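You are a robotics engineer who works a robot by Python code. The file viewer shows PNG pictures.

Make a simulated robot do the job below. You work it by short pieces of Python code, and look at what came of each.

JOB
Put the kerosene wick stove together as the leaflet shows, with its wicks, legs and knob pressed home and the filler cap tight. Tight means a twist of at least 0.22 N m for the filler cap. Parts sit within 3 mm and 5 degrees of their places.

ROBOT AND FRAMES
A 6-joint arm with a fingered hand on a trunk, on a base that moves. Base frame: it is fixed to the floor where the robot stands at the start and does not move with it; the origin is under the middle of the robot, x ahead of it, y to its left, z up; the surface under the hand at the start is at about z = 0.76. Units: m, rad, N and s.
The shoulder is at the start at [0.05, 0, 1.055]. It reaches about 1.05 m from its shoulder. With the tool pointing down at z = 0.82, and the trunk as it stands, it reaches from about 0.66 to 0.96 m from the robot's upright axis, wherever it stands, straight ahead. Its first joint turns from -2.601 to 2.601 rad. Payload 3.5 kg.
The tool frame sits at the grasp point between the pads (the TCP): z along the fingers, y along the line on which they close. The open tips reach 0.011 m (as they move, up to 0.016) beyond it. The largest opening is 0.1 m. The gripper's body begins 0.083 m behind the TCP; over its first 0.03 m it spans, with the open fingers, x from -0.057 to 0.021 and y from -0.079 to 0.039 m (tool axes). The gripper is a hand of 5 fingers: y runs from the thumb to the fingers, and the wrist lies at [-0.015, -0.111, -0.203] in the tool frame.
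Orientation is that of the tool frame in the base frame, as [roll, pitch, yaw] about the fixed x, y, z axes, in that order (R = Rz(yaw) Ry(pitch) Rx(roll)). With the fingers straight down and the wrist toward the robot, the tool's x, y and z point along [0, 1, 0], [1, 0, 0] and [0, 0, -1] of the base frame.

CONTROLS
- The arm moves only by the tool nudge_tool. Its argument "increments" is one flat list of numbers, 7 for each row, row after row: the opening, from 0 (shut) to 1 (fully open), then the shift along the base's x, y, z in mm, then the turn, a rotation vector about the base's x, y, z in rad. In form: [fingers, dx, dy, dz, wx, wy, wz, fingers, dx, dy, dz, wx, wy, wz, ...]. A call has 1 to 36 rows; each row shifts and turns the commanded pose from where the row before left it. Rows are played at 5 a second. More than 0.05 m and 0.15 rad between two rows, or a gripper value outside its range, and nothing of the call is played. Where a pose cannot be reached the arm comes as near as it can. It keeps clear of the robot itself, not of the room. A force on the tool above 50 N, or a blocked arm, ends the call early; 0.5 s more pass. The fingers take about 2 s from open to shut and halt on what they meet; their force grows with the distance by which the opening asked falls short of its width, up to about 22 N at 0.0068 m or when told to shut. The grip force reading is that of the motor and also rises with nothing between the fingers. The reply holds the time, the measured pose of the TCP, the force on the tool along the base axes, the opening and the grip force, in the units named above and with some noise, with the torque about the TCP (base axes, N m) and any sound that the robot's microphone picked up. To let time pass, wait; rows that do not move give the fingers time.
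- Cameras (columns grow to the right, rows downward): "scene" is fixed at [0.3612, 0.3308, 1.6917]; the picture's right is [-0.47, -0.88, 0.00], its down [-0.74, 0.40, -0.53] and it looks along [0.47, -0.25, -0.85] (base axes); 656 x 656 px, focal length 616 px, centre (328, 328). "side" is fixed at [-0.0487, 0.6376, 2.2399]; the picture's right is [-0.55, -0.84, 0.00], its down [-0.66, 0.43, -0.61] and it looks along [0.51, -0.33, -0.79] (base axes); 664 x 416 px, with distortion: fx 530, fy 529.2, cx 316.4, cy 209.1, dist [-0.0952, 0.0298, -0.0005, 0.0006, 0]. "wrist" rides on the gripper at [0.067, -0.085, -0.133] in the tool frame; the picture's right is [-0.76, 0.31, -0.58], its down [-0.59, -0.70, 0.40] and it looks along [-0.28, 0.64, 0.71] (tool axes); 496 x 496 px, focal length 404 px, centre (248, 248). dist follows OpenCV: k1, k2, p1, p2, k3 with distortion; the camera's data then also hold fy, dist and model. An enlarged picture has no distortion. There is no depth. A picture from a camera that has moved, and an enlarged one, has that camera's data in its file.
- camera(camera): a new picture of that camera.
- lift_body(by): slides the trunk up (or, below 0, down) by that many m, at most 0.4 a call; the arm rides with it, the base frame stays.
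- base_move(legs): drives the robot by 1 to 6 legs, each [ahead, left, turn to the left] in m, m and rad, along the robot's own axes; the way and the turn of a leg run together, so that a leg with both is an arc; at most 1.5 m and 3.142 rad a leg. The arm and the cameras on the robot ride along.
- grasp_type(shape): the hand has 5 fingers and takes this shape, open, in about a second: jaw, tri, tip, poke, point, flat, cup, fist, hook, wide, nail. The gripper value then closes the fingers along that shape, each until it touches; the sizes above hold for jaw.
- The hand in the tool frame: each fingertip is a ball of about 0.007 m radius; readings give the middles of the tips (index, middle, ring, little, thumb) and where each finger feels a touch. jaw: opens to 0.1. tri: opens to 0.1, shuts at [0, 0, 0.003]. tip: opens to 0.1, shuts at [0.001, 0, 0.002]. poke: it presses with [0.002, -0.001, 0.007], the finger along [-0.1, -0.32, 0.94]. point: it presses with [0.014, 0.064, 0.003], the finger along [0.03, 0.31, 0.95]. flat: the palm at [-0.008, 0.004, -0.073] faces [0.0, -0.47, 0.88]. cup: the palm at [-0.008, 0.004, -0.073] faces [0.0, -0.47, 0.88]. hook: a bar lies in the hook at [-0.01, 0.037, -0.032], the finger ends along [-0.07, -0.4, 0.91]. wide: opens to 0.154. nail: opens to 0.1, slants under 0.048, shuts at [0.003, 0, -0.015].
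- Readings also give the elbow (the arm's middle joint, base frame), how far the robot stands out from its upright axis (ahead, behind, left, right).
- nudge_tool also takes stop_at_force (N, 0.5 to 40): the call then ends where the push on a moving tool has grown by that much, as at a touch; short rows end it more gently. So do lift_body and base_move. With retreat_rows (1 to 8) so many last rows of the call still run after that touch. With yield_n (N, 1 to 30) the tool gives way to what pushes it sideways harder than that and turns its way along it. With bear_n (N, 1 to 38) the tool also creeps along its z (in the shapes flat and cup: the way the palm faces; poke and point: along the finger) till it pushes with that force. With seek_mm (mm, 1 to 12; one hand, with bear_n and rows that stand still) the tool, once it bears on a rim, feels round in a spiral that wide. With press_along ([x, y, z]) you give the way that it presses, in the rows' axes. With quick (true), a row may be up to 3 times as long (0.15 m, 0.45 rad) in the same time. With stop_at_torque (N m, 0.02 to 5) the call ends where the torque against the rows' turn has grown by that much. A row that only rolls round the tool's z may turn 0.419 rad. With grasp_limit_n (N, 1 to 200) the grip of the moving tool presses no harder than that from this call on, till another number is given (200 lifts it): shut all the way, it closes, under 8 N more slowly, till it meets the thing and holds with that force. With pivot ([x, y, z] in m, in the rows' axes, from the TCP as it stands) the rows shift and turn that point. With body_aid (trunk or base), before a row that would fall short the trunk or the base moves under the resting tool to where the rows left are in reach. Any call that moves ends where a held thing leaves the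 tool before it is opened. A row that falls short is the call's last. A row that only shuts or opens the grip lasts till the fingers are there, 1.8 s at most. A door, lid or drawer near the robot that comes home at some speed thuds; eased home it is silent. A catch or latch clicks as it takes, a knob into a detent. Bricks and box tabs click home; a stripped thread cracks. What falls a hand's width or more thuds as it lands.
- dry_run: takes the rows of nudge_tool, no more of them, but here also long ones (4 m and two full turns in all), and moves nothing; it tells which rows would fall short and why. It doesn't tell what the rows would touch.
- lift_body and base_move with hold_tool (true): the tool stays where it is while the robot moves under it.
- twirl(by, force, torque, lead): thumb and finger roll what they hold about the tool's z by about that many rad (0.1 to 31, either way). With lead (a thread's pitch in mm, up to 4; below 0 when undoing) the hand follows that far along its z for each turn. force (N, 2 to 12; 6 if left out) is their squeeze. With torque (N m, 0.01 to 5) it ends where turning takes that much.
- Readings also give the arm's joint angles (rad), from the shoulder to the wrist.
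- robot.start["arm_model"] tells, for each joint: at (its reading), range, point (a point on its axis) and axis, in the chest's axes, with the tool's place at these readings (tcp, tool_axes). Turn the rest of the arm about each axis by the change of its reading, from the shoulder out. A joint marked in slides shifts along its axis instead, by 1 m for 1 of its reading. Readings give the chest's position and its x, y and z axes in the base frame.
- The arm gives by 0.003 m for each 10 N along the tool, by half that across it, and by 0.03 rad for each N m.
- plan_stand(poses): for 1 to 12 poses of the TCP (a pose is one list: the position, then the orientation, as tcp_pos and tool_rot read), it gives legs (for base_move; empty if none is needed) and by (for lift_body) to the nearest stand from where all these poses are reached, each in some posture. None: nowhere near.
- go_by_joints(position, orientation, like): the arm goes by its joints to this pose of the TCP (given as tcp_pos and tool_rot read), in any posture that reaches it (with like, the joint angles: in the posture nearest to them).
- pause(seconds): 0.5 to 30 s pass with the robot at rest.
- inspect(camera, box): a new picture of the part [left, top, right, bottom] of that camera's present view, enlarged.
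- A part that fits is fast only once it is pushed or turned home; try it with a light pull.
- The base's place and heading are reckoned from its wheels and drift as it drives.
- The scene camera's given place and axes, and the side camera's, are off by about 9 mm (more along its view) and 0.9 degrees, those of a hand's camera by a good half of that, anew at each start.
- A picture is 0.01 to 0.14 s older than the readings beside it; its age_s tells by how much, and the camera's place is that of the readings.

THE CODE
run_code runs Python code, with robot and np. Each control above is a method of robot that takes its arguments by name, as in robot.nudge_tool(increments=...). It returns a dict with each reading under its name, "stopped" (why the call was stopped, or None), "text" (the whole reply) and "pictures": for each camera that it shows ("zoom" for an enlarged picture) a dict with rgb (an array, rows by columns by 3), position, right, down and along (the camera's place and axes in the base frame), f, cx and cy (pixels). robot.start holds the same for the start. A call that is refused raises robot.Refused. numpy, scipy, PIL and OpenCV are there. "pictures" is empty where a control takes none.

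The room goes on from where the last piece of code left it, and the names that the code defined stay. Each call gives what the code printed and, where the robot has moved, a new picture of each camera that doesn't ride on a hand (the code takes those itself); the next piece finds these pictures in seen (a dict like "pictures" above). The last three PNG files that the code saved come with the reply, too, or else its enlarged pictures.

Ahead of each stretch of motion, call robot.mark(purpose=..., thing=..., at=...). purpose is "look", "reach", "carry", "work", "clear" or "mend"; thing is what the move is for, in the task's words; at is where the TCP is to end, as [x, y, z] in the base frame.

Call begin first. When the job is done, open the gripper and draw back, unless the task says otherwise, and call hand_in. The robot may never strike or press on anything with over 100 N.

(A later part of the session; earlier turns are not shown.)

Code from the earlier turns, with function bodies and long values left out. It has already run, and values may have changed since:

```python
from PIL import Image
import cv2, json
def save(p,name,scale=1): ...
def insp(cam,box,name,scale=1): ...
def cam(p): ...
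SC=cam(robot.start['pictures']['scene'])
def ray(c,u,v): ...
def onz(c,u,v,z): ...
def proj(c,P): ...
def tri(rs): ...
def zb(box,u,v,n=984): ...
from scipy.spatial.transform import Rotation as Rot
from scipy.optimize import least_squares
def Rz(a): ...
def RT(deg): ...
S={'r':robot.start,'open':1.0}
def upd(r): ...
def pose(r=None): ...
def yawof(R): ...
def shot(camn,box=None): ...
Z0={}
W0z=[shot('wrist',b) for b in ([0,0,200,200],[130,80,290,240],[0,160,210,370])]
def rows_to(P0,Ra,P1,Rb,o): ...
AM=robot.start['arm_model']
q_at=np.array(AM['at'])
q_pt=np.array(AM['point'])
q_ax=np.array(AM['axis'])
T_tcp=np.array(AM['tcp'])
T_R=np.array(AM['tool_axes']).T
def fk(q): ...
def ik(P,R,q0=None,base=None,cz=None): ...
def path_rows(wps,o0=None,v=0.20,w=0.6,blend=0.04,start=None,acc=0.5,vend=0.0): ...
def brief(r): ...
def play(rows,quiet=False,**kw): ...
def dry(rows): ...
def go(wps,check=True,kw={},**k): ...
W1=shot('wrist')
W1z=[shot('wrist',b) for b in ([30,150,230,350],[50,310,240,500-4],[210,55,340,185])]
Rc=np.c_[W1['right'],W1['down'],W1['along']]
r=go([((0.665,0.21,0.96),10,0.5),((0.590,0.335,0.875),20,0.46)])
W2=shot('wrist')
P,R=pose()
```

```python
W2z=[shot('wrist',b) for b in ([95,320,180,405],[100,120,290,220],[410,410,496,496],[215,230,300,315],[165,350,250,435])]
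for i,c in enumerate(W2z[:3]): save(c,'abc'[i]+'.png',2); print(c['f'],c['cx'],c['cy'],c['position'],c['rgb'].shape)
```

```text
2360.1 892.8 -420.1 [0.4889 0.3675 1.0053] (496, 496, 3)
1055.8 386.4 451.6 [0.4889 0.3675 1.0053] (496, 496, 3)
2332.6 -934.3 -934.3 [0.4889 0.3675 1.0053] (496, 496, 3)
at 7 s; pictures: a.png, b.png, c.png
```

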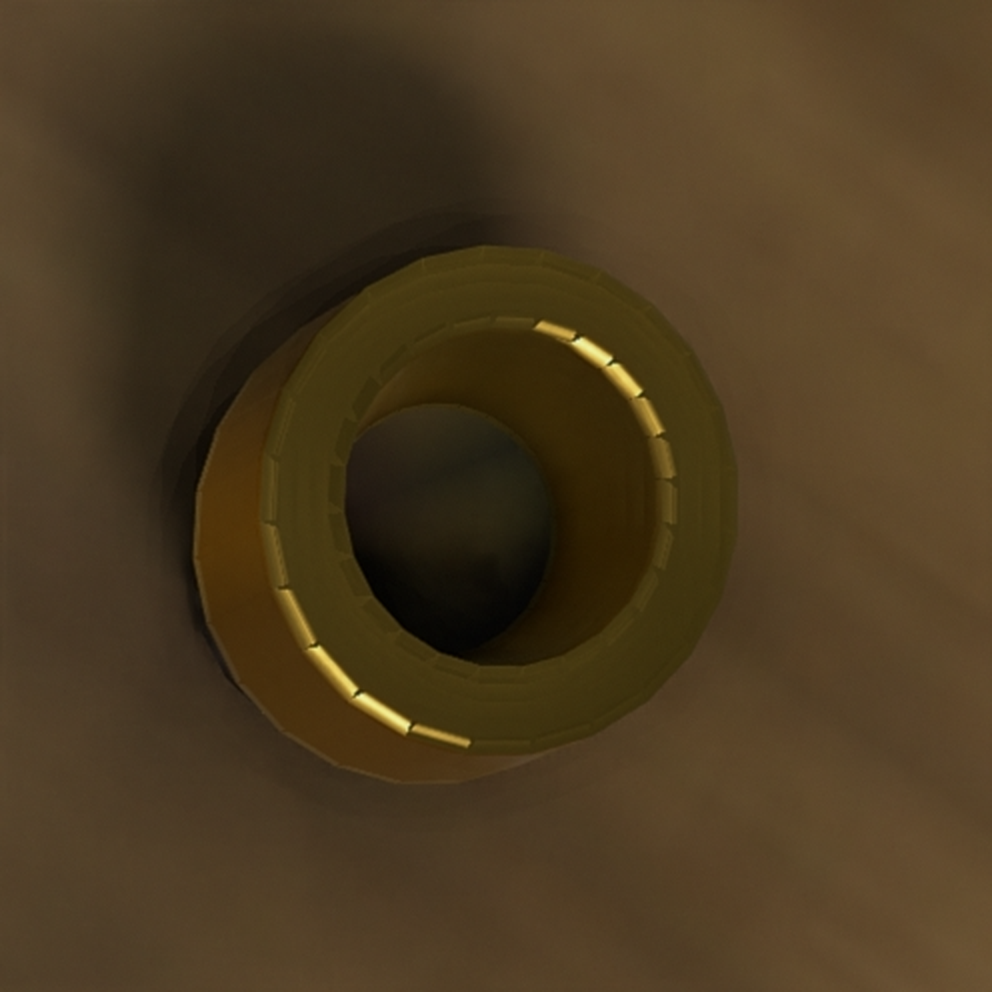

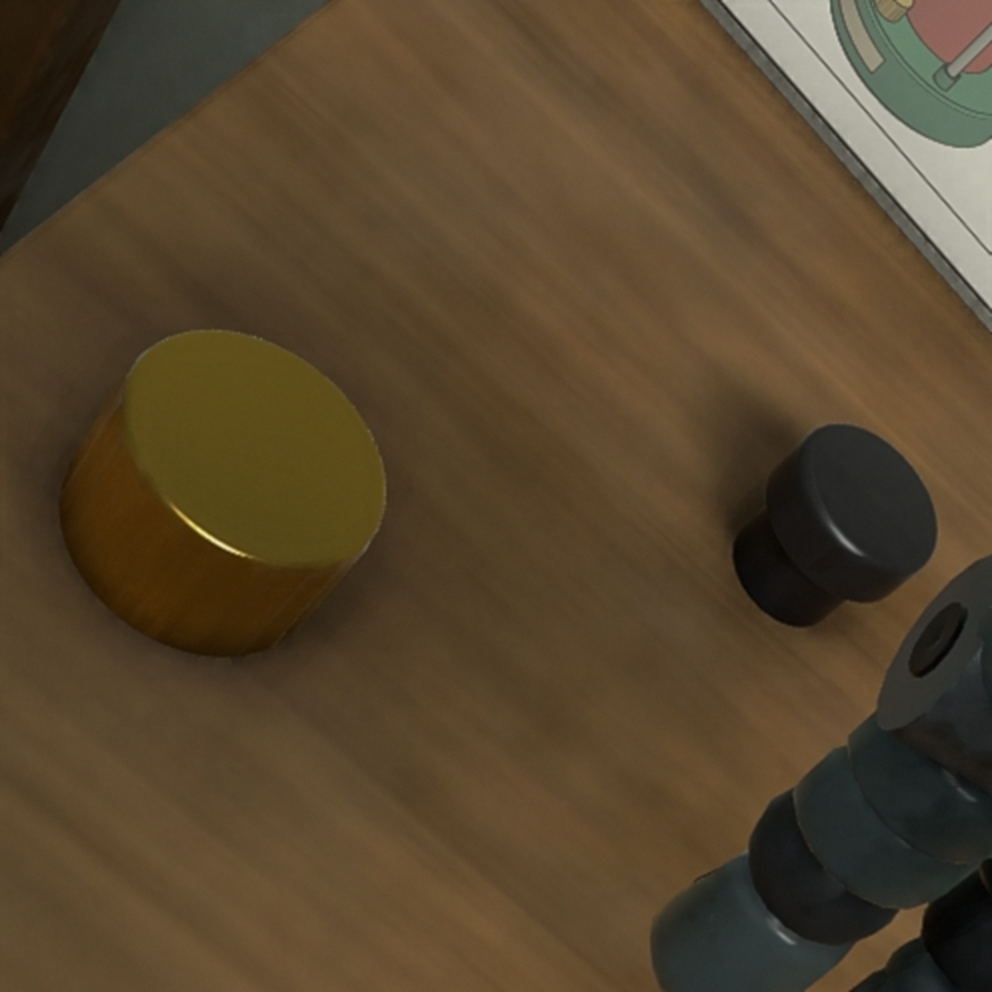

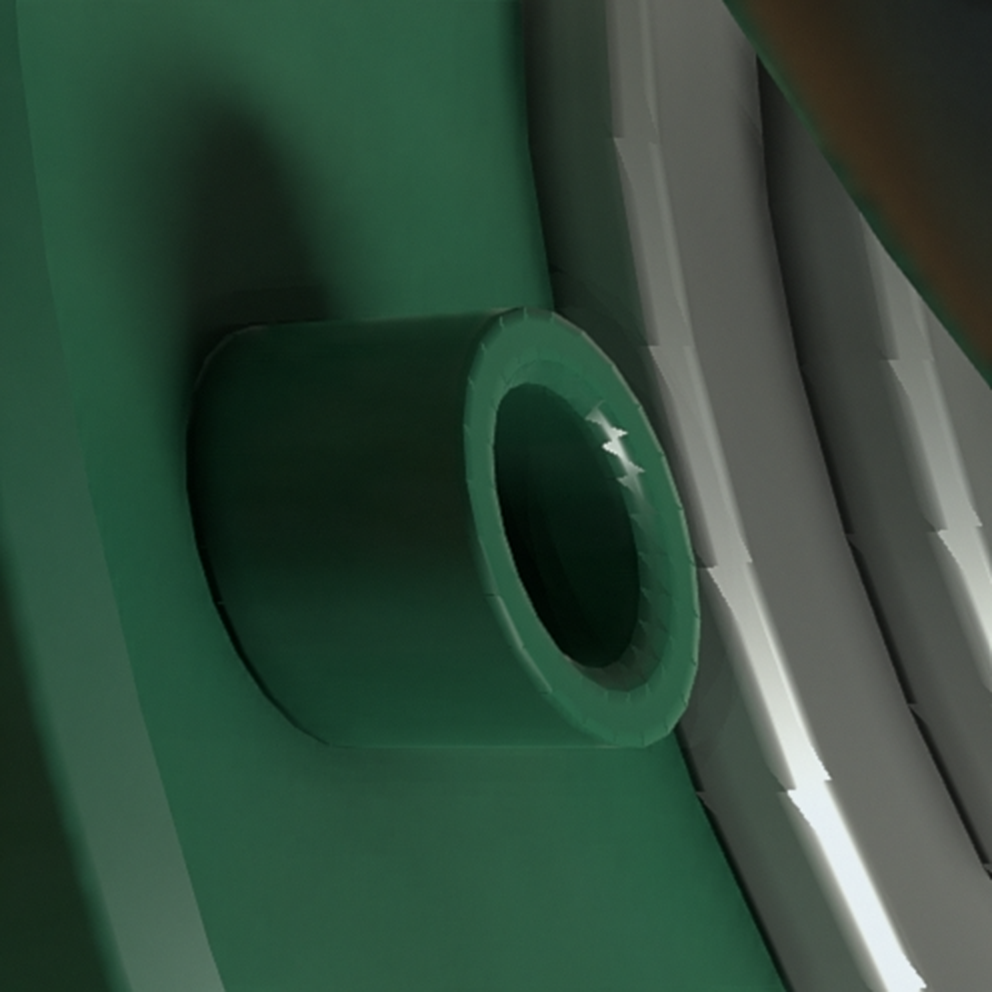

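```python
OBS=[]  # (cam, name, u, v, sigma px(native zoom))
def add(c,sc,d,sig=1.5):
    for n,(u,v) in d.items(): OBS.append((c,n,u/sc,v/sc,sig))
add(Z0['tank'],1.5,dict(T0=(457,249),T1=(593,278),T2=(636,398),T3=(537,488),T4=(396,457),T5=(358,336),sC=(242,188),sB=(840,318),sA=(404,730),fil=(768,645)))
add(Z0['left'],1.5,dict(knob=(228,147),cap=(180,610),ins=(751,765)))
add(Z0['board'],1.5,dict(w21=(326,405),w20=(203,499),w11=(478,517),w10=(355,615),w01=(636,633),w00=(513,735),l2=(479,84),l1=(641,194),l0=(809,308)))
add(Z0['inner'],1.5,dict(inner=(331,400),w20=(814,637)))
add(Z0['ring'],1.5,dict(lugF=(201,207),lugN=(399,681)))
add(W0z[0],2,dict(w20=(333,266),w21=(528,378),w10=(251,414),w11=(461,528),w00=(156,586),w01=(386,698),l2=(877,277),l1=(829,432),l0=(777,607),lugN=(851,785)))
add(W0z[1],2,dict(lugF=(633,252),lugN=(257,482)))
add(W1z[0],2,dict(sC=(625,92),T0=(480,280),T1=(701,376),T2=(773,591),T3=(623,741),T4=(370,657),T5=(301,408)))
add(W1z[1],2,dict(fil=(229,453),sB=(868,234)))
add(W1z[2],2,dict(w20=(609,829),inner=(546,233)))
add(W2z[0],2,dict(ins=(500,498)),2.5)
add(W2z[1],2,dict(cap=(254,447),knob=(868,494)),2)
add(W2z[2],2,dict(sA=(582,527)),3)
CAL={'scene':np.zeros(6),'wrist':np.zeros(6),'side':np.zeros(6)}
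def cc(c,cal=None):
    x=(cal or CAL)[c['name']]
    Rc=np.c_[c['right'],c['down'],c['along']]
    U,_,Vt=np.linalg.svd(Rc);Rc=U@Vt
    Rn=Rc@Rot.from_rotvec(x[3:]).as_matrix()
    d=dict(c);d['position']=c['position']+Rc@x[:3];d['right'],d['down'],d['along']=Rn.T
    return d
def BA(obs,extra=None):
    names=sorted({o[1] for o in obs})
    X0=[tri([ray(cc(o[0]),o[2],o[3]) for o in obs if o[1]==n])[0] for n in names]
    x0=np.r_[CAL['scene'],CAL['wrist'],np.ravel(X0)]
    def un(x): return {'scene':x[:6],'wrist':x[6:12]},dict(zip(names,x[12:].reshape(-1,3)))
    def f(x):
        cal,X=un(x);res=[];cache={}
        for c,n,u,v,s in obs:
            if id(c) not in cache: cache[id(c)]=cc(c,cal)
            res+=list((proj(cache[id(c)],X[n])-[u,v])/s)
        res+=list(x[:3]/0.007)+list(x[3:6]/0.012)+list(x[6:9]/0.004)+list(x[9:12]/0.007)
        if extra: res+=list(extra(cal,X))
        return np.array(res)
    s=least_squares(f,x0,x_scale=1e-3);cal,X=un(s.x)
    cov=np.linalg.inv(s.jac.T@s.jac);sd=np.sqrt(np.diag(cov))
    return cal,X,s,sd,names
def ex(cal,X):
    r=[]
    for g,sg in ((['T%d'%i for i in range(6)],.0001),(['sA','sB','sC'],.0001),(['w00','w01','w10','w11','w20','w21'],.0003),(['l0','l1','l2'],.0003),(['lugF','lugN'],.0002)):
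        z=np.array([X[n][2] for n in g]);r+=list((z-z.mean())/sg)
    return r
cal,X,s,sd,names=BA(OBS,ex)
print(cal,sd[:12],np.sqrt(np.mean(s.fun**2)))
for i,n in enumerate(names): print(n,X[n],sd[12+3*i:15+3*i])
print([(o[1],np.round(s.fun[2*i:2*i+2],1).tolist()) for i,o in enumerate(OBS) if np.abs(s.fun[2*i:2*i+2]).max()>1.2])
for i,c in enumerate(W2z[3:]): save(c,'abc'[i]+'.png',2)
```

```text
{'scene': array([ 0.0065,  0.0142,  0.0008, -0.0074, -0.0002, -0.0062]), 'wrist': array([-0.0132,  0.0001, -0.0146, -0.0327, -0.0188,  0.0095])} [0.0043 0.004  0.0034 0.0041 0.0047 0.0029 0.0027 0.0028 0.0033 0.0045 0.0043 0.0019] 9.704194646876406
T0 [0.754  0.1192 0.888 ] [0.004  0.0029 0.0042]
T1 [0.7504 0.0872 0.8881] [0.004  0.003  0.0042]
T2 [0.7238 0.0735 0.888 ] [0.0038 0.0029 0.0042]
T3 [0.7008 0.0896 0.8878] [0.0037 0.0028 0.0042]
T4 [0.7024 0.1207 0.8878] [0.0037 0.0028 0.0042]
T5 [0.7293 0.1366 0.8879] [0.0039 0.0028 0.0042]
cap [0.6473 0.4452 0.7929] [0.0038 0.0032 0.0043]
fil [0.6438 0.0762 0.8525] [0.0037 0.0028 0.0057]
inner [1.101  0.0641 0.8285] [0.0049 0.004  0.0044]
ins [0.5624 0.3466 0.7732] [0.0036 0.0028 0.0052]
knob [0.7499 0.3975 0.7859] [0.0041 0.0033 0.0042]
l0 [ 0.9367 -0.1418  0.8865] [0.0032 0.0035 0.0041]
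l1 [ 0.9933 -0.1248  0.8863] [0.0034 0.0037 0.0041]
l2 [ 1.0505 -0.1078  0.8862] [0.0036 0.0039 0.0041]
lugF [ 1.2119 -0.2231  0.7454] [0.0044 0.0047 0.0047]
lugN [ 1.0433 -0.1798  0.7456] [0.0038 0.0041 0.0047]
sA [0.667  0.1607 0.8366] [0.0035 0.0027 0.0038]
sB [0.7202 0.0027 0.8367] [0.0036 0.0028 0.0038]
sC [0.8365 0.1273 0.8367] [0.0042 0.0031 0.0038]
w00 [ 0.9    -0.0345  0.8086] [0.0035 0.0036 0.0039]
w01 [ 0.9141 -0.0826  0.8084] [0.0035 0.0037 0.0039]
w10 [ 0.957  -0.0181  0.8084] [0.0037 0.0038 0.0039]
w11 [ 0.9709 -0.0659  0.8082] [0.0037 0.0038 0.0039]
w20 [ 1.0125 -0.0019  0.808 ] [0.0038 0.0039 0.0039]
w21 [ 1.0277 -0.0493  0.808 ] [0.0039 0.004  0.0039]
[('T0', [-26.3, 26.7]), ('T1', [-35.3, -3.8]), ('T2', [-11.4, -31.5]), ('T3', [28.0, -28.7]), ('T4', [41.2, 5.8]), ('T5', [10.8, 33.8]), ('sC', [-3.0, -0.8]), ('sB', [-3.0, 3.1]), ('sA', [4.2, 3.0]), ('fil', [-8.0, -1.2]), ('ins', [-7.0, -2.3]), ('w21', [1.9, -1.4]), ('w20', [2.0, -0.4]), ('w00', [-2.7, 1.0]), ('l2', [1.4, -1.9]), ('l0', [-1.4, 0.4]), ('inner', [3.6, -3.1]), ('w20', [2.5, -1.1]), ('lugF', [2.5, 0.6]), ('lugN', [-2.3, 3.7]), ('w20', [-2.3, 1.1]), ('w21', [-1.7, -1.8]), ('w10', [-0.5, 1.8]), ('w00', [1.2, 2.8]), ('l2', [-2.1, -0.6]), ('l0', [0.6, 1.5]), ('lugN', [2.2, -0.2]), ('lugF', [0.1, -4.5]), ('lugN', [3.1, 0.8]), ('sC', [0.3, 3.0]), ('T0', [23.9, 8.0]), ('T1', [8.6, 25.7]), ('T2', [-15.5, 19.2]), ('T3', [-24.6, -7.3]), ('T4', [-8.2, -27.3]), ('T5', [16.3, -18.9]), ('fil', [2.1, 4.6]), ('sB', [3.3, 0.7]), ('w20', [-1.4, -4.3]), ('inner', [-5.2, -1.7]), ('ins', [-0.1, 3.4]), ('knob', [-1.0, -1.3]), ('sA', [1.3, -2.9])]
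at 7 s; pictures: a.png, b.png
```

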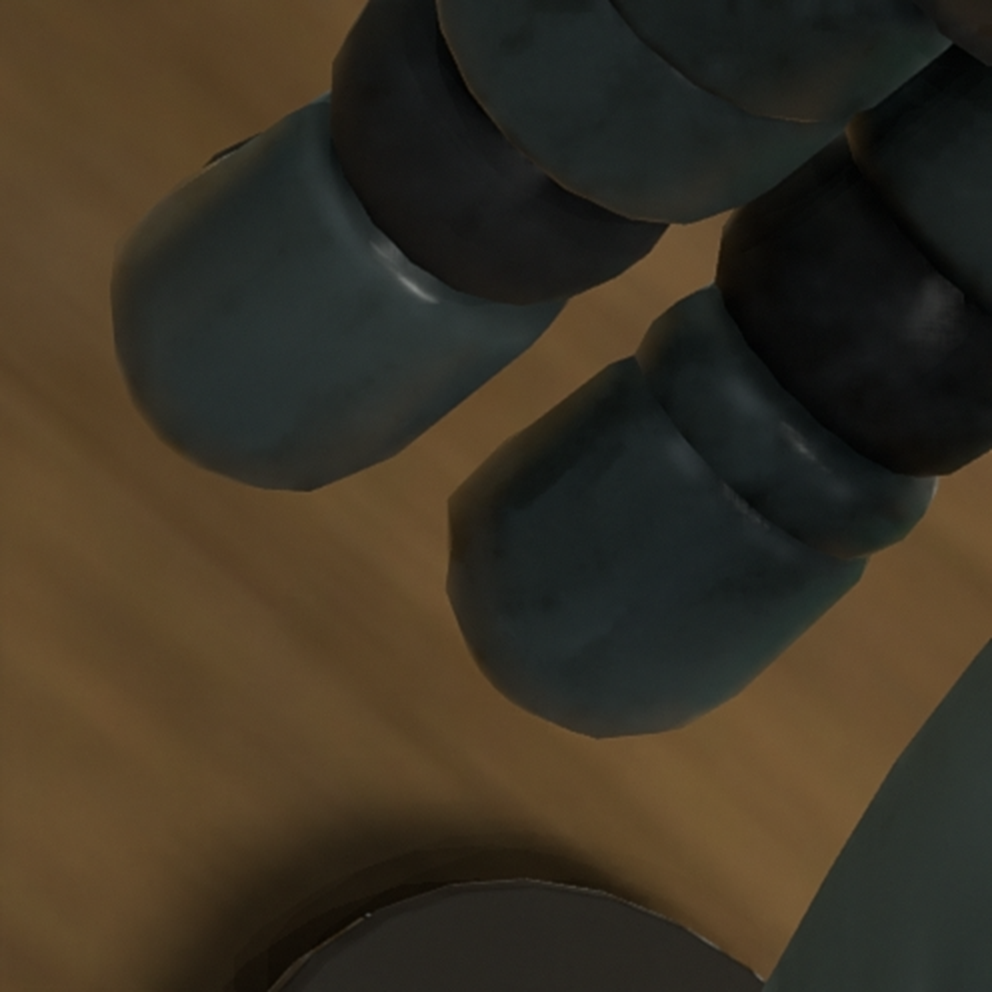

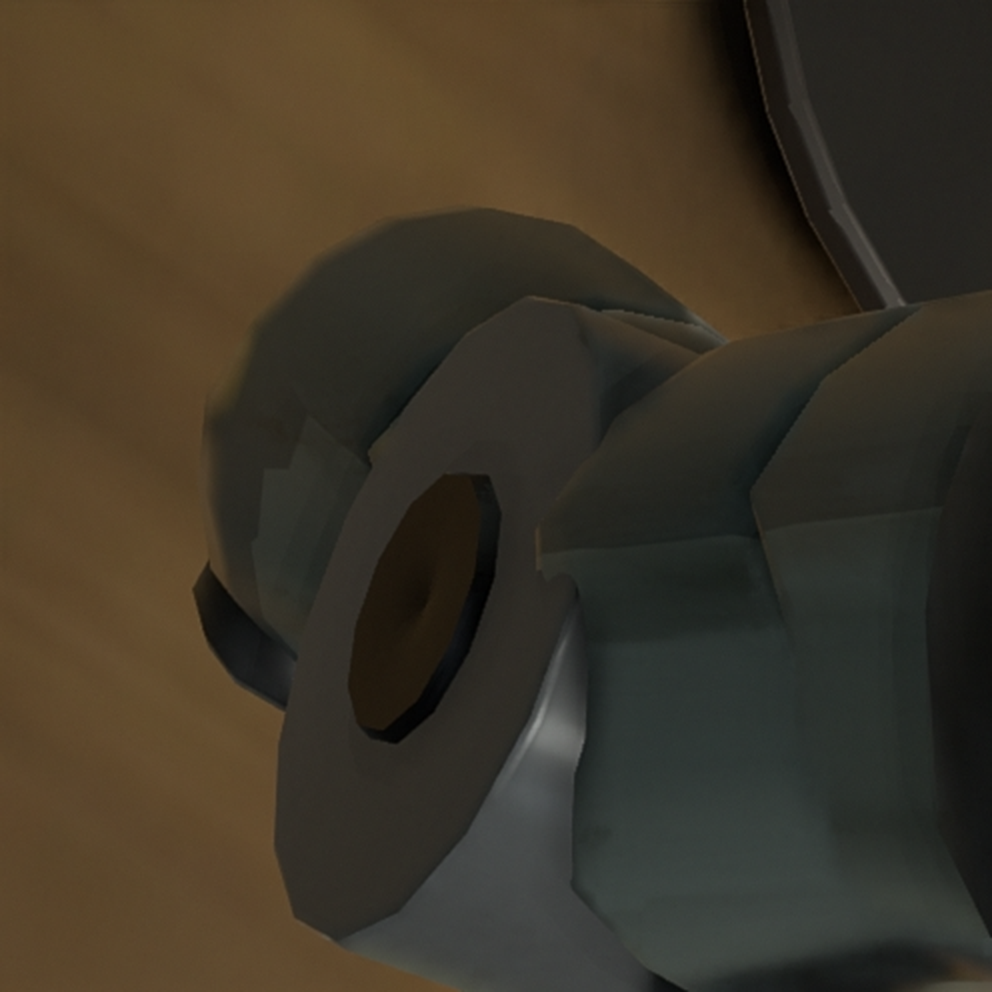

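```python
OBS=[(o[0],('T%d'%((int(o[1][1])-1)%6) if o[0] is W1z[0] and o[1][0]=='T' else o[1]),*o[2:]) for o in OBS]
MOUNT=np.array([0.0665,-0.085,-0.133])
Rc0=np.array([[-0.7570,0.3071,-0.5769],[-0.5891,-0.7029,0.3988],[-0.2829,0.6416,0.7129]]).T
U,_,Vt=np.linalg.svd(Rc0);Rc0=U@Vt
def tcp_from_cam(c):
    Rc=np.c_[c['right'],c['down'],c['along']];U,_,Vt=np.linalg.svd(Rc);Rc=U@Vt
    R=Rc@Rc0.T; return c['position']-R@MOUNT,R
P2,R2=tcp_from_cam(W2)
tips=np.array(S['r']['fingertips'])
FT=[(W2z[3],P2+R2@tips[0],291/2,311/2),(W2z[3],P2+R2@tips[1],625/2,561/2),(W2z[4],P2+R2@tips[4],468/2,472/2)]
for c,Pt,u,v in FT: print(proj(c,Pt)*2,u*2,v*2)
cal,X,s,sd,names=BA(OBS,ex)
print(cal,sd[:12],np.sqrt(np.mean(s.fun**2)))
for c,Pt,u,v in FT: print(proj(cc(c,cal),Pt)*2,u*2,v*2)
def ex2(cal,X):
    r=ex(cal,X)
    for c,Pt,u,v in FT: r+=list((proj(cc(c,cal),Pt)-[u,v])/12)
    return r
cal,X,s,sd,names=BA(OBS,ex2)
print(cal,sd[:12],np.sqrt(np.mean(s.fun**2)))
for c,Pt,u,v in FT: print(proj(cc(c,cal),Pt)*2,u*2,v*2)
for i,n in enumerate(names): print(n,X[n],sd[12+3*i:15+3*i])
print([(o[1],np.round(s.fun[2*i:2*i+2],1).tolist()) for i,o in enumerate(OBS) if np.abs(s.fun[2*i:2*i+2]).max()>1.2])
```

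```text
[394.5351 409.8612] 291.0 311.0
[706.533 646.669] 625.0 561.0
[606.4143 543.4352] 468.0 472.0
{'scene': array([ 0.0017, -0.0033, -0.0002,  0.0025,  0.0032,  0.0124]), 'wrist': array([ 0.0033,  0.0018,  0.0026, -0.0004, -0.0029,  0.0012])} [0.0044 0.0041 0.0034 0.004  0.0048 0.003  0.0028 0.0028 0.0033 0.0044 0.0044 0.0019] 0.24432565332285613
[325.8562 366.3931] 291.0 311.0
[644.3843 607.117 ] 625.0 561.0
[512.4279 516.2931] 468.0 472.0
{'scene': array([ 0.0023, -0.0029,  0.0009,  0.0034,  0.0048,  0.0132]), 'wrist': array([ 0.0042,  0.0035,  0.0035, -0.0011, -0.0017,  0.0018])} [0.0043 0.0031 0.0021 0.0037 0.0044 0.0026 0.0008 0.001  0.0022 0.0042 0.0039 0.0016] 0.255871293628859
[295.6364 320.0642] 291.0 311.0
[616.2331 562.5896] 625.0 561.0
[474.7607 467.8442] 468.0 472.0
T0 [0.8062 0.0729 0.8579] [0.0022 0.0013 0.0028]
T1 [0.78   0.0448 0.8579] [0.0021 0.0013 0.0028]
T2 [0.7426 0.0538 0.8579] [0.0019 0.0013 0.0028]
T3 [0.7318 0.0905 0.8579] [0.0019 0.0012 0.0028]
T4 [0.7581 0.1185 0.8579] [0.002  0.0012 0.0028]
T5 [0.7953 0.1099 0.8579] [0.0022 0.0012 0.0028]
cap [0.683  0.439  0.7838] [0.0022 0.001  0.0028]
fil [0.6746 0.0521 0.8279] [0.0021 0.0016 0.0054]
inner [1.122  0.0484 0.8448] [0.0029 0.0021 0.0028]
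ins [0.5862 0.337  0.7846] [0.0021 0.0008 0.004 ]
knob [0.7833 0.3884 0.7864] [0.0023 0.0011 0.0025]
l0 [ 0.954  -0.1585  0.9   ] [0.0016 0.0017 0.0021]
l1 [ 1.0112 -0.1417  0.9   ] [0.0018 0.0018 0.0021]
l2 [ 1.0691 -0.1249  0.9   ] [0.0019 0.002  0.0021]
lugF [ 1.2223 -0.2373  0.7717] [0.0029 0.0027 0.0028]
lugN [ 1.055  -0.1937  0.7717] [0.0022 0.0022 0.0028]
sA [0.6961 0.1501 0.8377] [0.0017 0.0012 0.0021]
sB [ 0.7456 -0.0154  0.8377] [0.0017 0.0012 0.0021]
sC [0.8646 0.1102 0.8377] [0.0021 0.0014 0.0021]
w00 [ 0.9224 -0.0526  0.818 ] [0.0017 0.0018 0.0021]
w01 [ 0.9363 -0.1005  0.818 ] [0.0018 0.0018 0.0021]
w10 [ 0.9799 -0.0358  0.818 ] [0.0019 0.0019 0.0021]
w11 [ 0.9936 -0.0838  0.8179] [0.0019 0.002  0.0021]
w20 [ 1.0374 -0.019   0.818 ] [0.002  0.002  0.0021]
w21 [ 1.0513 -0.0671  0.8179] [0.0021 0.0021 0.0021]
[]
at 7 s; pictures: none, as the robot has not moved
```

```python
CAL.update(cal); XP=dict(X)
def rad(c,sc,u,v,C,z=None):
    p=onz(cc(c),u/sc,v/sc,C[2] if z is None else z); return np.linalg.norm(p[:2]-C[:2])
def zof(c,sc,u,v,C,r,near=True):
    o,d=ray(cc(c),u/sc,v/sc);a=d[:2]@d[:2];b=2*d[:2]@(o[:2]-C[:2]);k=(o[:2]-C[:2])@(o[:2]-C[:2])-r*r
    D=b*b-4*a*k
    if D<0: return np.nan
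    t=(-b-np.sqrt(D))/(2*a) if near else (-b+np.sqrt(D))/(2*a)
    return o[2]+t*d[2]
def circ(C,r,z=None,n=72,ax=None):
    t=np.linspace(0,2*np.pi,n+1);C=np.array(C,float)
    if z is not None: C=np.r_[C[:2],z]
    pts=np.c_[r*np.cos(t),r*np.sin(t),0*t]
    if ax is not None:
        ax=np.array(ax)/np.linalg.norm(ax); w=np.cross([0,0,1],ax); pts=pts@Rot.from_rotvec(w/max(np.linalg.norm(w),1e-9)*np.arccos(ax[2])).as_matrix().T
    return C+pts
def overlay(c,curves,name,sc=2,gain=1.0,cols=None):
    im=np.clip(255*(c['rgb']/255.)**(1/gain),0,255).astype(np.uint8)
    im=cv2.resize(im,None,fx=sc,fy=sc,interpolation=cv2.INTER_CUBIC);k=cc(c)
    pal=[(0,255,255),(255,0,255),(255,255,0),(0,255,0),(255,80,80),(120,160,255)]
    for i,cv in enumerate(curves):
        uv=(proj(k,np.atleast_2d(cv))*sc-0.5)
        col=pal[i%6] if cols is None else pal[cols[i]]
        for p in uv:
            if np.all(np.abs(p)<5000): cv2.circle(im,(int(round(p[0]*16)),int(round(p[1]*16))),18 if len(uv)>1 else 50,col,-1,cv2.LINE_AA,4)
    Image.fromarray(im).save(name); return im
I=XP['ins']
print('ins R',[rad(W2z[0],2,u,v,I) for u,v in[(738,490),(490,245),(262,500),(500,752)]],'inner',[rad(W2z[0],2,u,v,I) for u,v in[(345,490),(500,665)]])
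print('flange bottom',zof(W2z[0],2,243,700,I,.0122),zof(W2z[0],2,195,540,I,.0122))
Fi=XP['fil']
print('fil R',[rad(W1z[1],2,u,v,Fi) for u,v in[(331,450),(235,348),(128,455),(222,559)]],'inner',[rad(W1z[1],2,u,v,Fi) for u,v in[(160,460),(220,525)]])
print('fil bottom',zof(W1z[1],2,130,540,Fi,.0135),zof(Z0['tank'],1.5,765,708,Fi,.0135))
C=XP['cap']; print('cap R',[rad(W2z[1],2,u,v,C) for u,v in[(386,490),(210,330),(280,566)]],zof(W2z[1],2,125,620,C,.02),zof(Z0['left'],1.5,240,704,C,.02))
K=XP['knob']; print('knob R',[rad(Z0['left'],1.5,u,v,K) for u,v in[(167,152),(232,91)]],zof(W2z[1],2,800,574,K,.014))
print('tube R',[rad(W1z[0],2,u,v,XP['T3']) for u,v in[(431,660),(370,600)]],[rad(W1z[0],2,u,v,XP['T3']) for u,v in[(329,660),(370,696)]])
print('sock R',[rad(W2z[2],2,u,v,XP['sA']) for u,v in[(700,600),(525,307),(640,747),(464,420)]],[rad(W2z[2],2,u,v,XP['sA']) for u,v in[(496,440),(530,590)]],zof(W2z[2],2,200,545,XP['sA'],.0113))
TC=np.mean([XP['T%d'%i] for i in range(6)],0);print(TC,[np.linalg.norm(XP['T%d'%i]-TC) for i in range(6)],np.mean([XP[k] for k in('sA','sB','sC')],0),[np.linalg.norm((XP[k]-TC)[:2]) for k in('sA','sB','sC','fil')])
Zs=shot('side',[260,300,310,340]); save(Zs,'a.png',1.5)
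```

```text
ins R [np.float64(0.012076281106679257), np.float64(0.012018663024659069), np.float64(0.0113709270712863), np.float64(0.01148106455113565)] inner [np.float64(0.00750031632125159), np.float64(0.007590931228473128)]
flange bottom 0.7771003756321039 0.7780227960680614
fil R [np.float64(0.013312466023300025), np.float64(0.013330252886608173), np.float64(0.012550898774861067), np.float64(0.012816368882266796)] inner [np.float64(0.008617046834587482), np.float64(0.008741783025283705)]
fil bottom 0.8207982627441053 0.8174374293214115
cap R [np.float64(0.019796976674192147), np.float64(0.018536025945067758), np.float64(0.0186538240319387)] 0.7619459394269296 0.7619609365976409
knob R [np.float64(0.015059431638879121), np.float64(0.014792828113779499)] 0.7751225741615115
tube R [np.float64(0.008592841883471708), np.float64(0.008526624969530074)] [np.float64(0.005624497515796964), np.float64(0.005727503013656781)]
sock R [np.float64(0.011525551360176592), np.float64(0.011546836597129774), np.float64(0.011342253260401518), np.float64(0.01135185722430935)] [np.float64(0.008354892078631437), np.float64(0.007924802895324528)] 0.8199426944350401
[0.769  0.0817 0.8579] [np.float64(0.03824944738396722), np.float64(0.03850862956218647), np.float64(0.03845514722339329), np.float64(0.0382245248844858), np.float64(0.03836864460063919), np.float64(0.038510442723696164)] [0.7687 0.0816 0.8377] [np.float64(0.09995426602311192), np.float64(0.09995872285478737), np.float64(0.09969346323169212), np.float64(0.0989365949155025)]
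at 7 s; pictures: a.png
```

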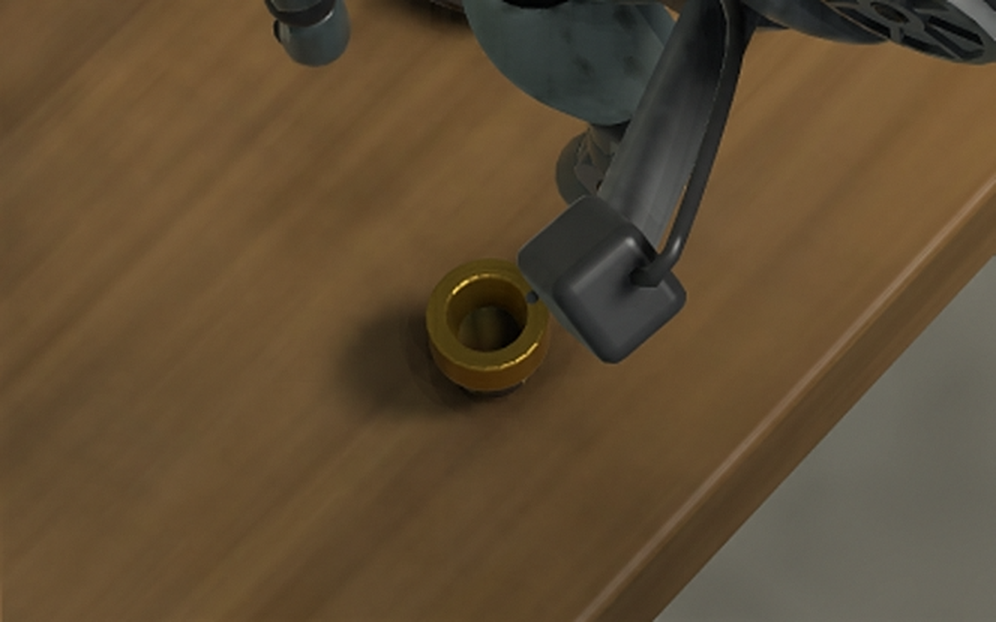

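```python
def truepose():
    c=shot('wrist'); S['w']=c; return tcp_from_cam(c)
Pt,Rt=truepose(); print(Pt,yawof(Rt),np.degrees(Rot.from_matrix(Rt@RT(20).T).as_rotvec()))
S['cmd']=(np.array([0.5917,0.334,0.8727]),Rt)
def play(rows,quiet=False,**kw):
    rows=[[float(x) for x in r] for r in rows]
    for i in range(0,len(rows),36):
        ch=rows[i:i+36]
        r=upd(robot.nudge_tool(increments=[x for rr in ch for x in rr],**kw))
        S['open']=ch[-1][0]
        P,R=S['cmd']
        for x in ch:
            P=P+np.array(x[1:4])/1000;R=Rot.from_rotvec(x[4:7]).as_matrix()@R
        S['cmd']=(P,R)
        if r['stopped']: break
    Pt,Rt=truepose()
    if r['stopped'] or any(k in kw for k in('bear_n','yield_n','pivot')): S['cmd']=(Pt,Rt)
    S['true']=(Pt,Rt)
    if not quiet:
        brief(r); print('   true',Pt,'err mm',((Pt-S['cmd'][0])*1000).round(1),'rot',np.degrees(Rot.from_matrix(Rt@RT(yawof(Rt)).T).as_rotvec()[:2]).round(2),'yaw %.2f'%yawof(Rt))
    return r
def go(wps,check=True,kw={},**k):
    rows=path_rows(wps,start=S['cmd'],**k)
    if check:
        t=dry(rows)
        if not t.startswith('every row'): print('DRY:',t); raise RuntimeError(t)
    return play(rows,**kw)
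def wz(P,half=0.03,camn='wrist',c=None):
    """zoom around world point"""
    c=cc(c or (S['w'] if camn=='wrist' else dict(SC,name='scene') if camn=='scene' else SD))
    uv=proj(c,P);d=(np.array(P)-c['position'])@c['along'];N={'wrist':496,'scene':656,'side':416}[camn]
    h=max(c['f']*half/d,N/12+0.5);u=np.clip(uv[0],h,(664 if camn=='side' else N)-h);v=np.clip(uv[1],h,N-h)
    return shot(camn,[u-h,v-h,u+h,v+h])
SD=dict(cam(robot.start['pictures']['side']),name='side')
r=go([((0.587,0.3368,0.803),20,0.42)],v=0.12)
A=wz(XP['ins'],0.035); overlay(A,[circ(XP['ins'],.012),circ(XP['ins'],.0075)],'a.png')
```

```text
[0.5919 0.3331 0.8729] 19.79314010139633 [-0.2792 -0.2147 -0.2072]
t 8.8 P [0.5877 0.3378 0.8046] yaw 20.3 tilt [0.54 0.04] F [0.7, -0.6, 0.5] T [-0.01, 0.01, -0.05] gap 0.0438 g 0.1 stop None
   | joints allow a turn about the tool's z of: [2.094, -2.618]
   true [0.5874 0.3351 0.8035] err mm [ 0.4 -1.7  0.5] rot [0.39 0.03] yaw 20.28
at 9 s; pictures: scene, side, a.png
```

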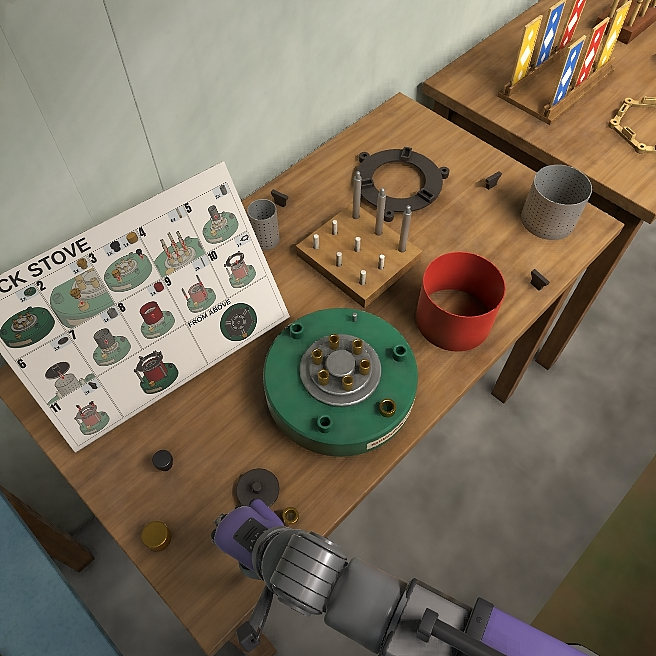

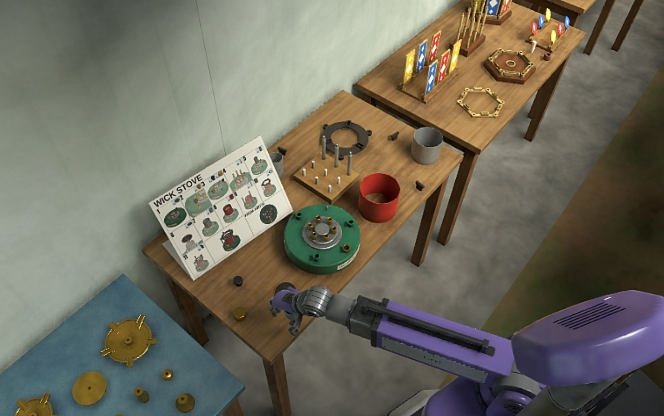

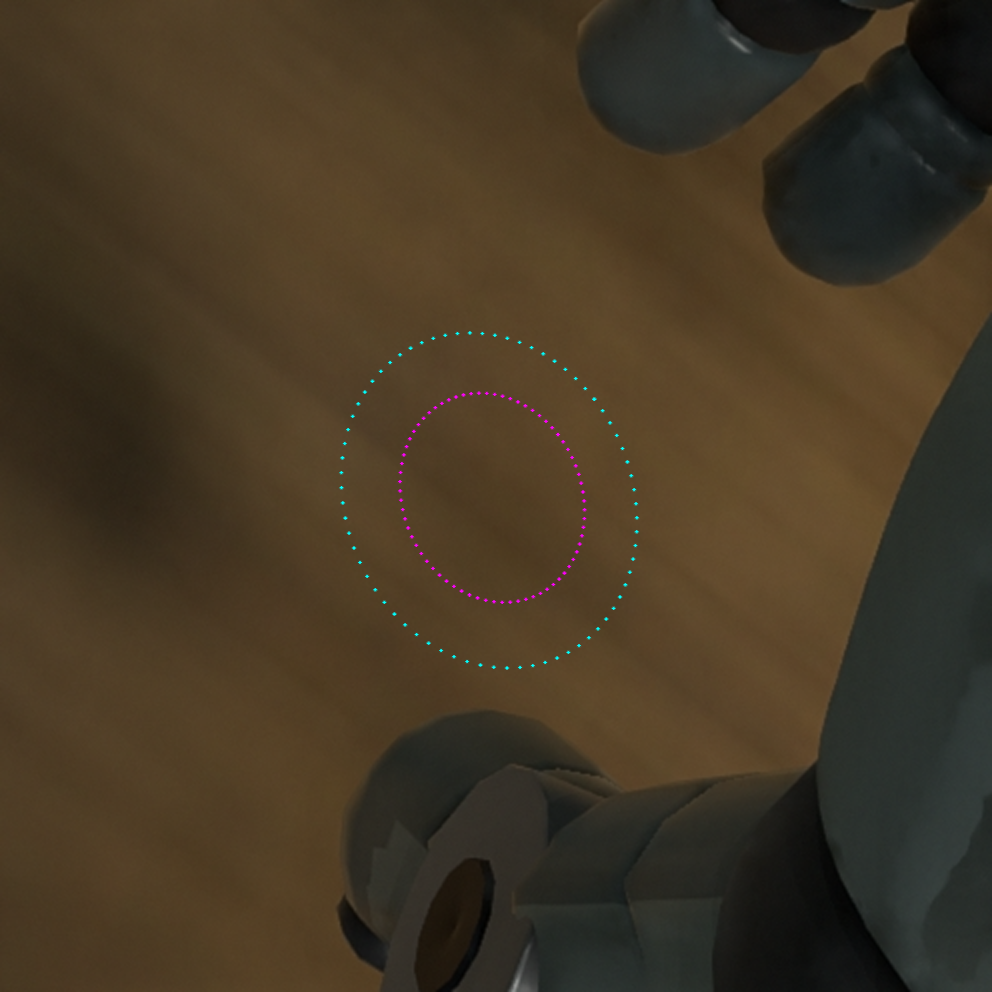

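```python
print(S['r']['text'])
A1=shot('scene',[225,455,335,565]); save(A1,'a.png',1.5)
A2=shot('wrist'); save(A2,'b.png',2)
A3=shot('side',[260,280,330,325]); save(A3,'c.png',1.5)
```

```text
clock: 8.8
tcp_pos: [0.5877, 0.3378, 0.8046]
tool_rot: [3.139, -0.009, 1.925]
ft_force: [0.7, -0.6, 0.5]
wrist_torque: [-0.01, 0.01, -0.05]
finger_gap: 0.0438
grasp_force: 0.1
shape: tri
fingertips: [[0.0089, 0.029, 0.0043], [-0.009, 0.0285, 0.0036], [-0.0238, -0.0164, -0.041], [-0.0332, -0.0157, -0.0496], [0.0008, -0.0299, 0.0019]]
joint angles: [-0.571, 1.48, 0.0, 0.042, -0.164, -0.846, 0.288]
elbow: [0.4039, 0.2265, 1.0191]
joints allow a turn about the tool's z of: [2.094, -2.618]
trunk travel left (down, up): [-0.55, 0.16]
robot x, y, heading: [-0.0021, -0.0012, 0.002]
stands out: [0.651, 0.31, 0.381, 0.31]
chest position: [0.0003, 0.0017, 1.0546]
chest axes: [[1.0, 0.0, -0.0005], [0.0, 1.0, -0.0014], [0.0005, 0.0014, 1.0]]
at 9 s; pictures: a.png, b.png, c.png
```

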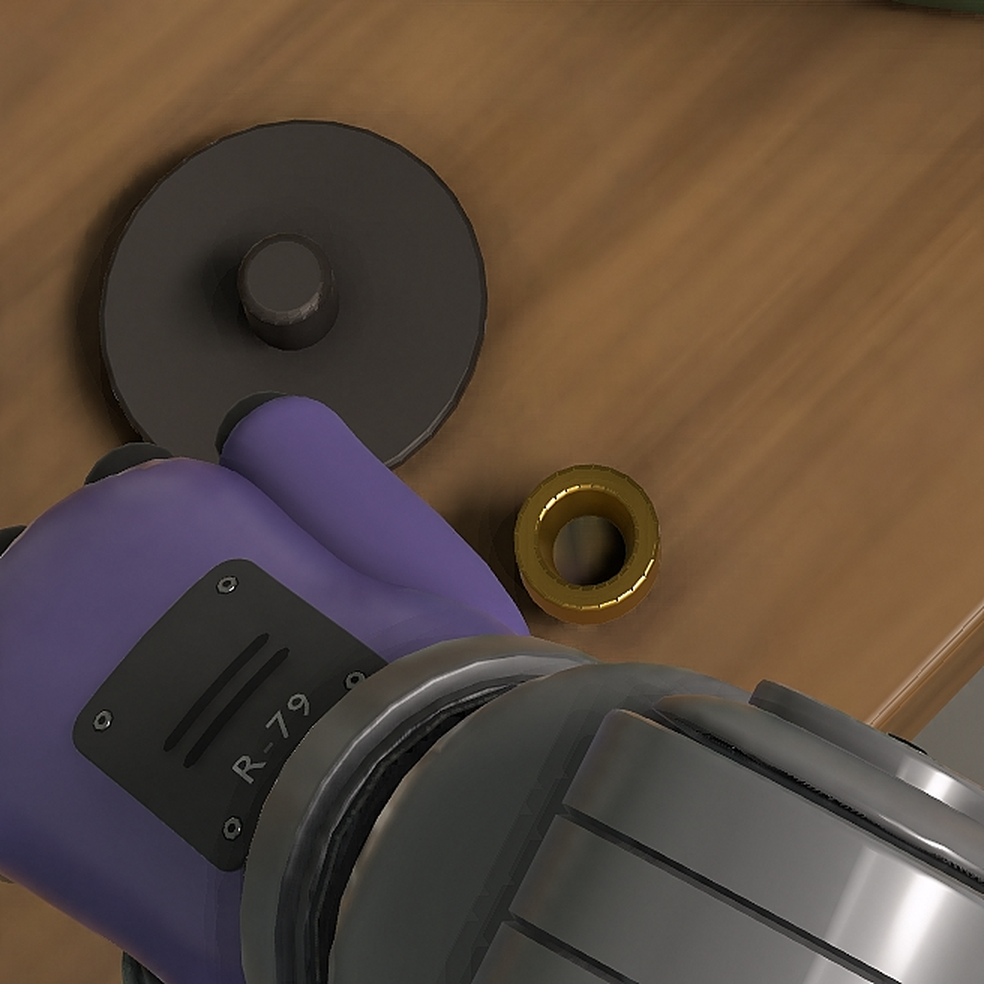

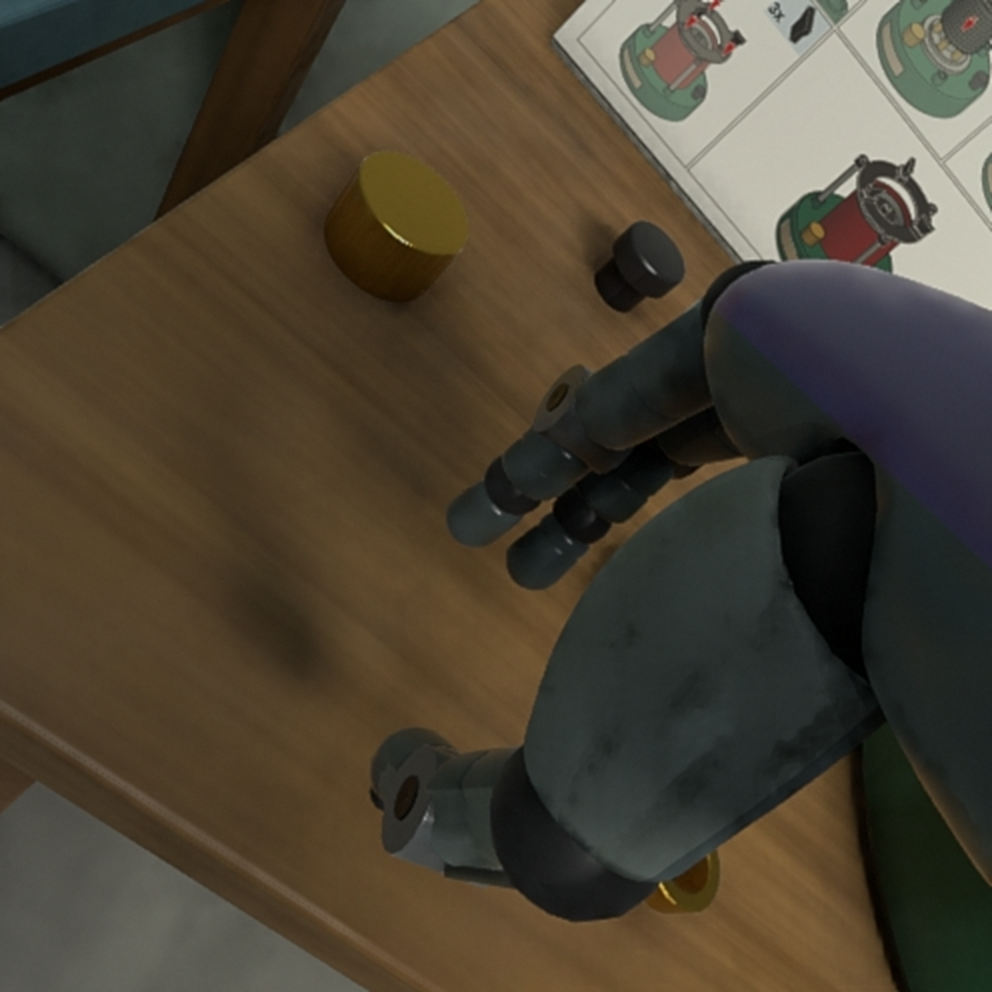

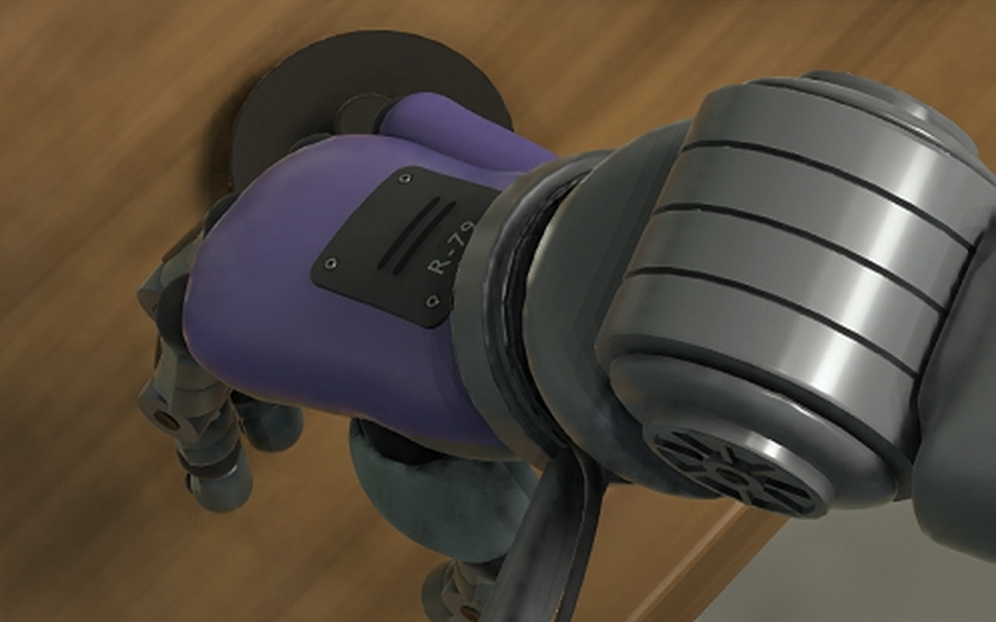

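```python
for z in (0.778,0.782,0.786): print(onz(cc(A1),588/1.5,537/1.5,z))
I=onz(cc(A1),588/1.5,537/1.5,0.782)
print('disc',onz(cc(A1),294/1.5,298/1.5,0.770),[rad(A1,1.5,u,v,onz(cc(A1),294/1.5,298/1.5,0.770)) for u,v in[(487,296),(300,121),(101,300)]])
A=wz(I,0.03); overlay(A,[circ(I,.012),circ(I,.012,z=.774),circ(I,.0075)],'a.png',gain=1.5)
A4=wz(XP['cap'],0.03); A5=wz(XP['knob'],0.03)
overlay(A4,[circ(XP['cap'],.0195),circ(XP['cap'],.0195,z=.76)],'b.png',gain=1.5)
overlay(A5,[circ(XP['knob'],.015),circ(XP['knob'],.015,z=.776),circ(XP['knob'],.01,z=.76)],'c.png',gain=1.5)
for y in (20,0,-20,-30): print(y,ik([I[0],I[1],0.78],RT(y)))
```

```text
[0.6132 0.2542 0.778 ]
[0.6121 0.2545 0.782 ]
[0.611  0.2548 0.786 ]
disc [0.6757 0.2788 0.77  ] [np.float64(0.03284625315246813), np.float64(0.03119076376733107), np.float64(0.03284028406811583)]
20 [-0.41    1.4293  0.      0.0332 -0.0533 -0.7858  0.0882]
0 [-0.4855  1.4308  0.      0.0386 -0.3743 -0.8795  0.6462]
-20 [-0.5485  1.4362  0.      0.0591 -0.5659 -1.0727  1.083 ]
-30 [-0.572   1.4398  0.      0.0738 -0.616  -1.1854  1.261 ]
at 9 s; pictures: a.png, b.png, c.png
```

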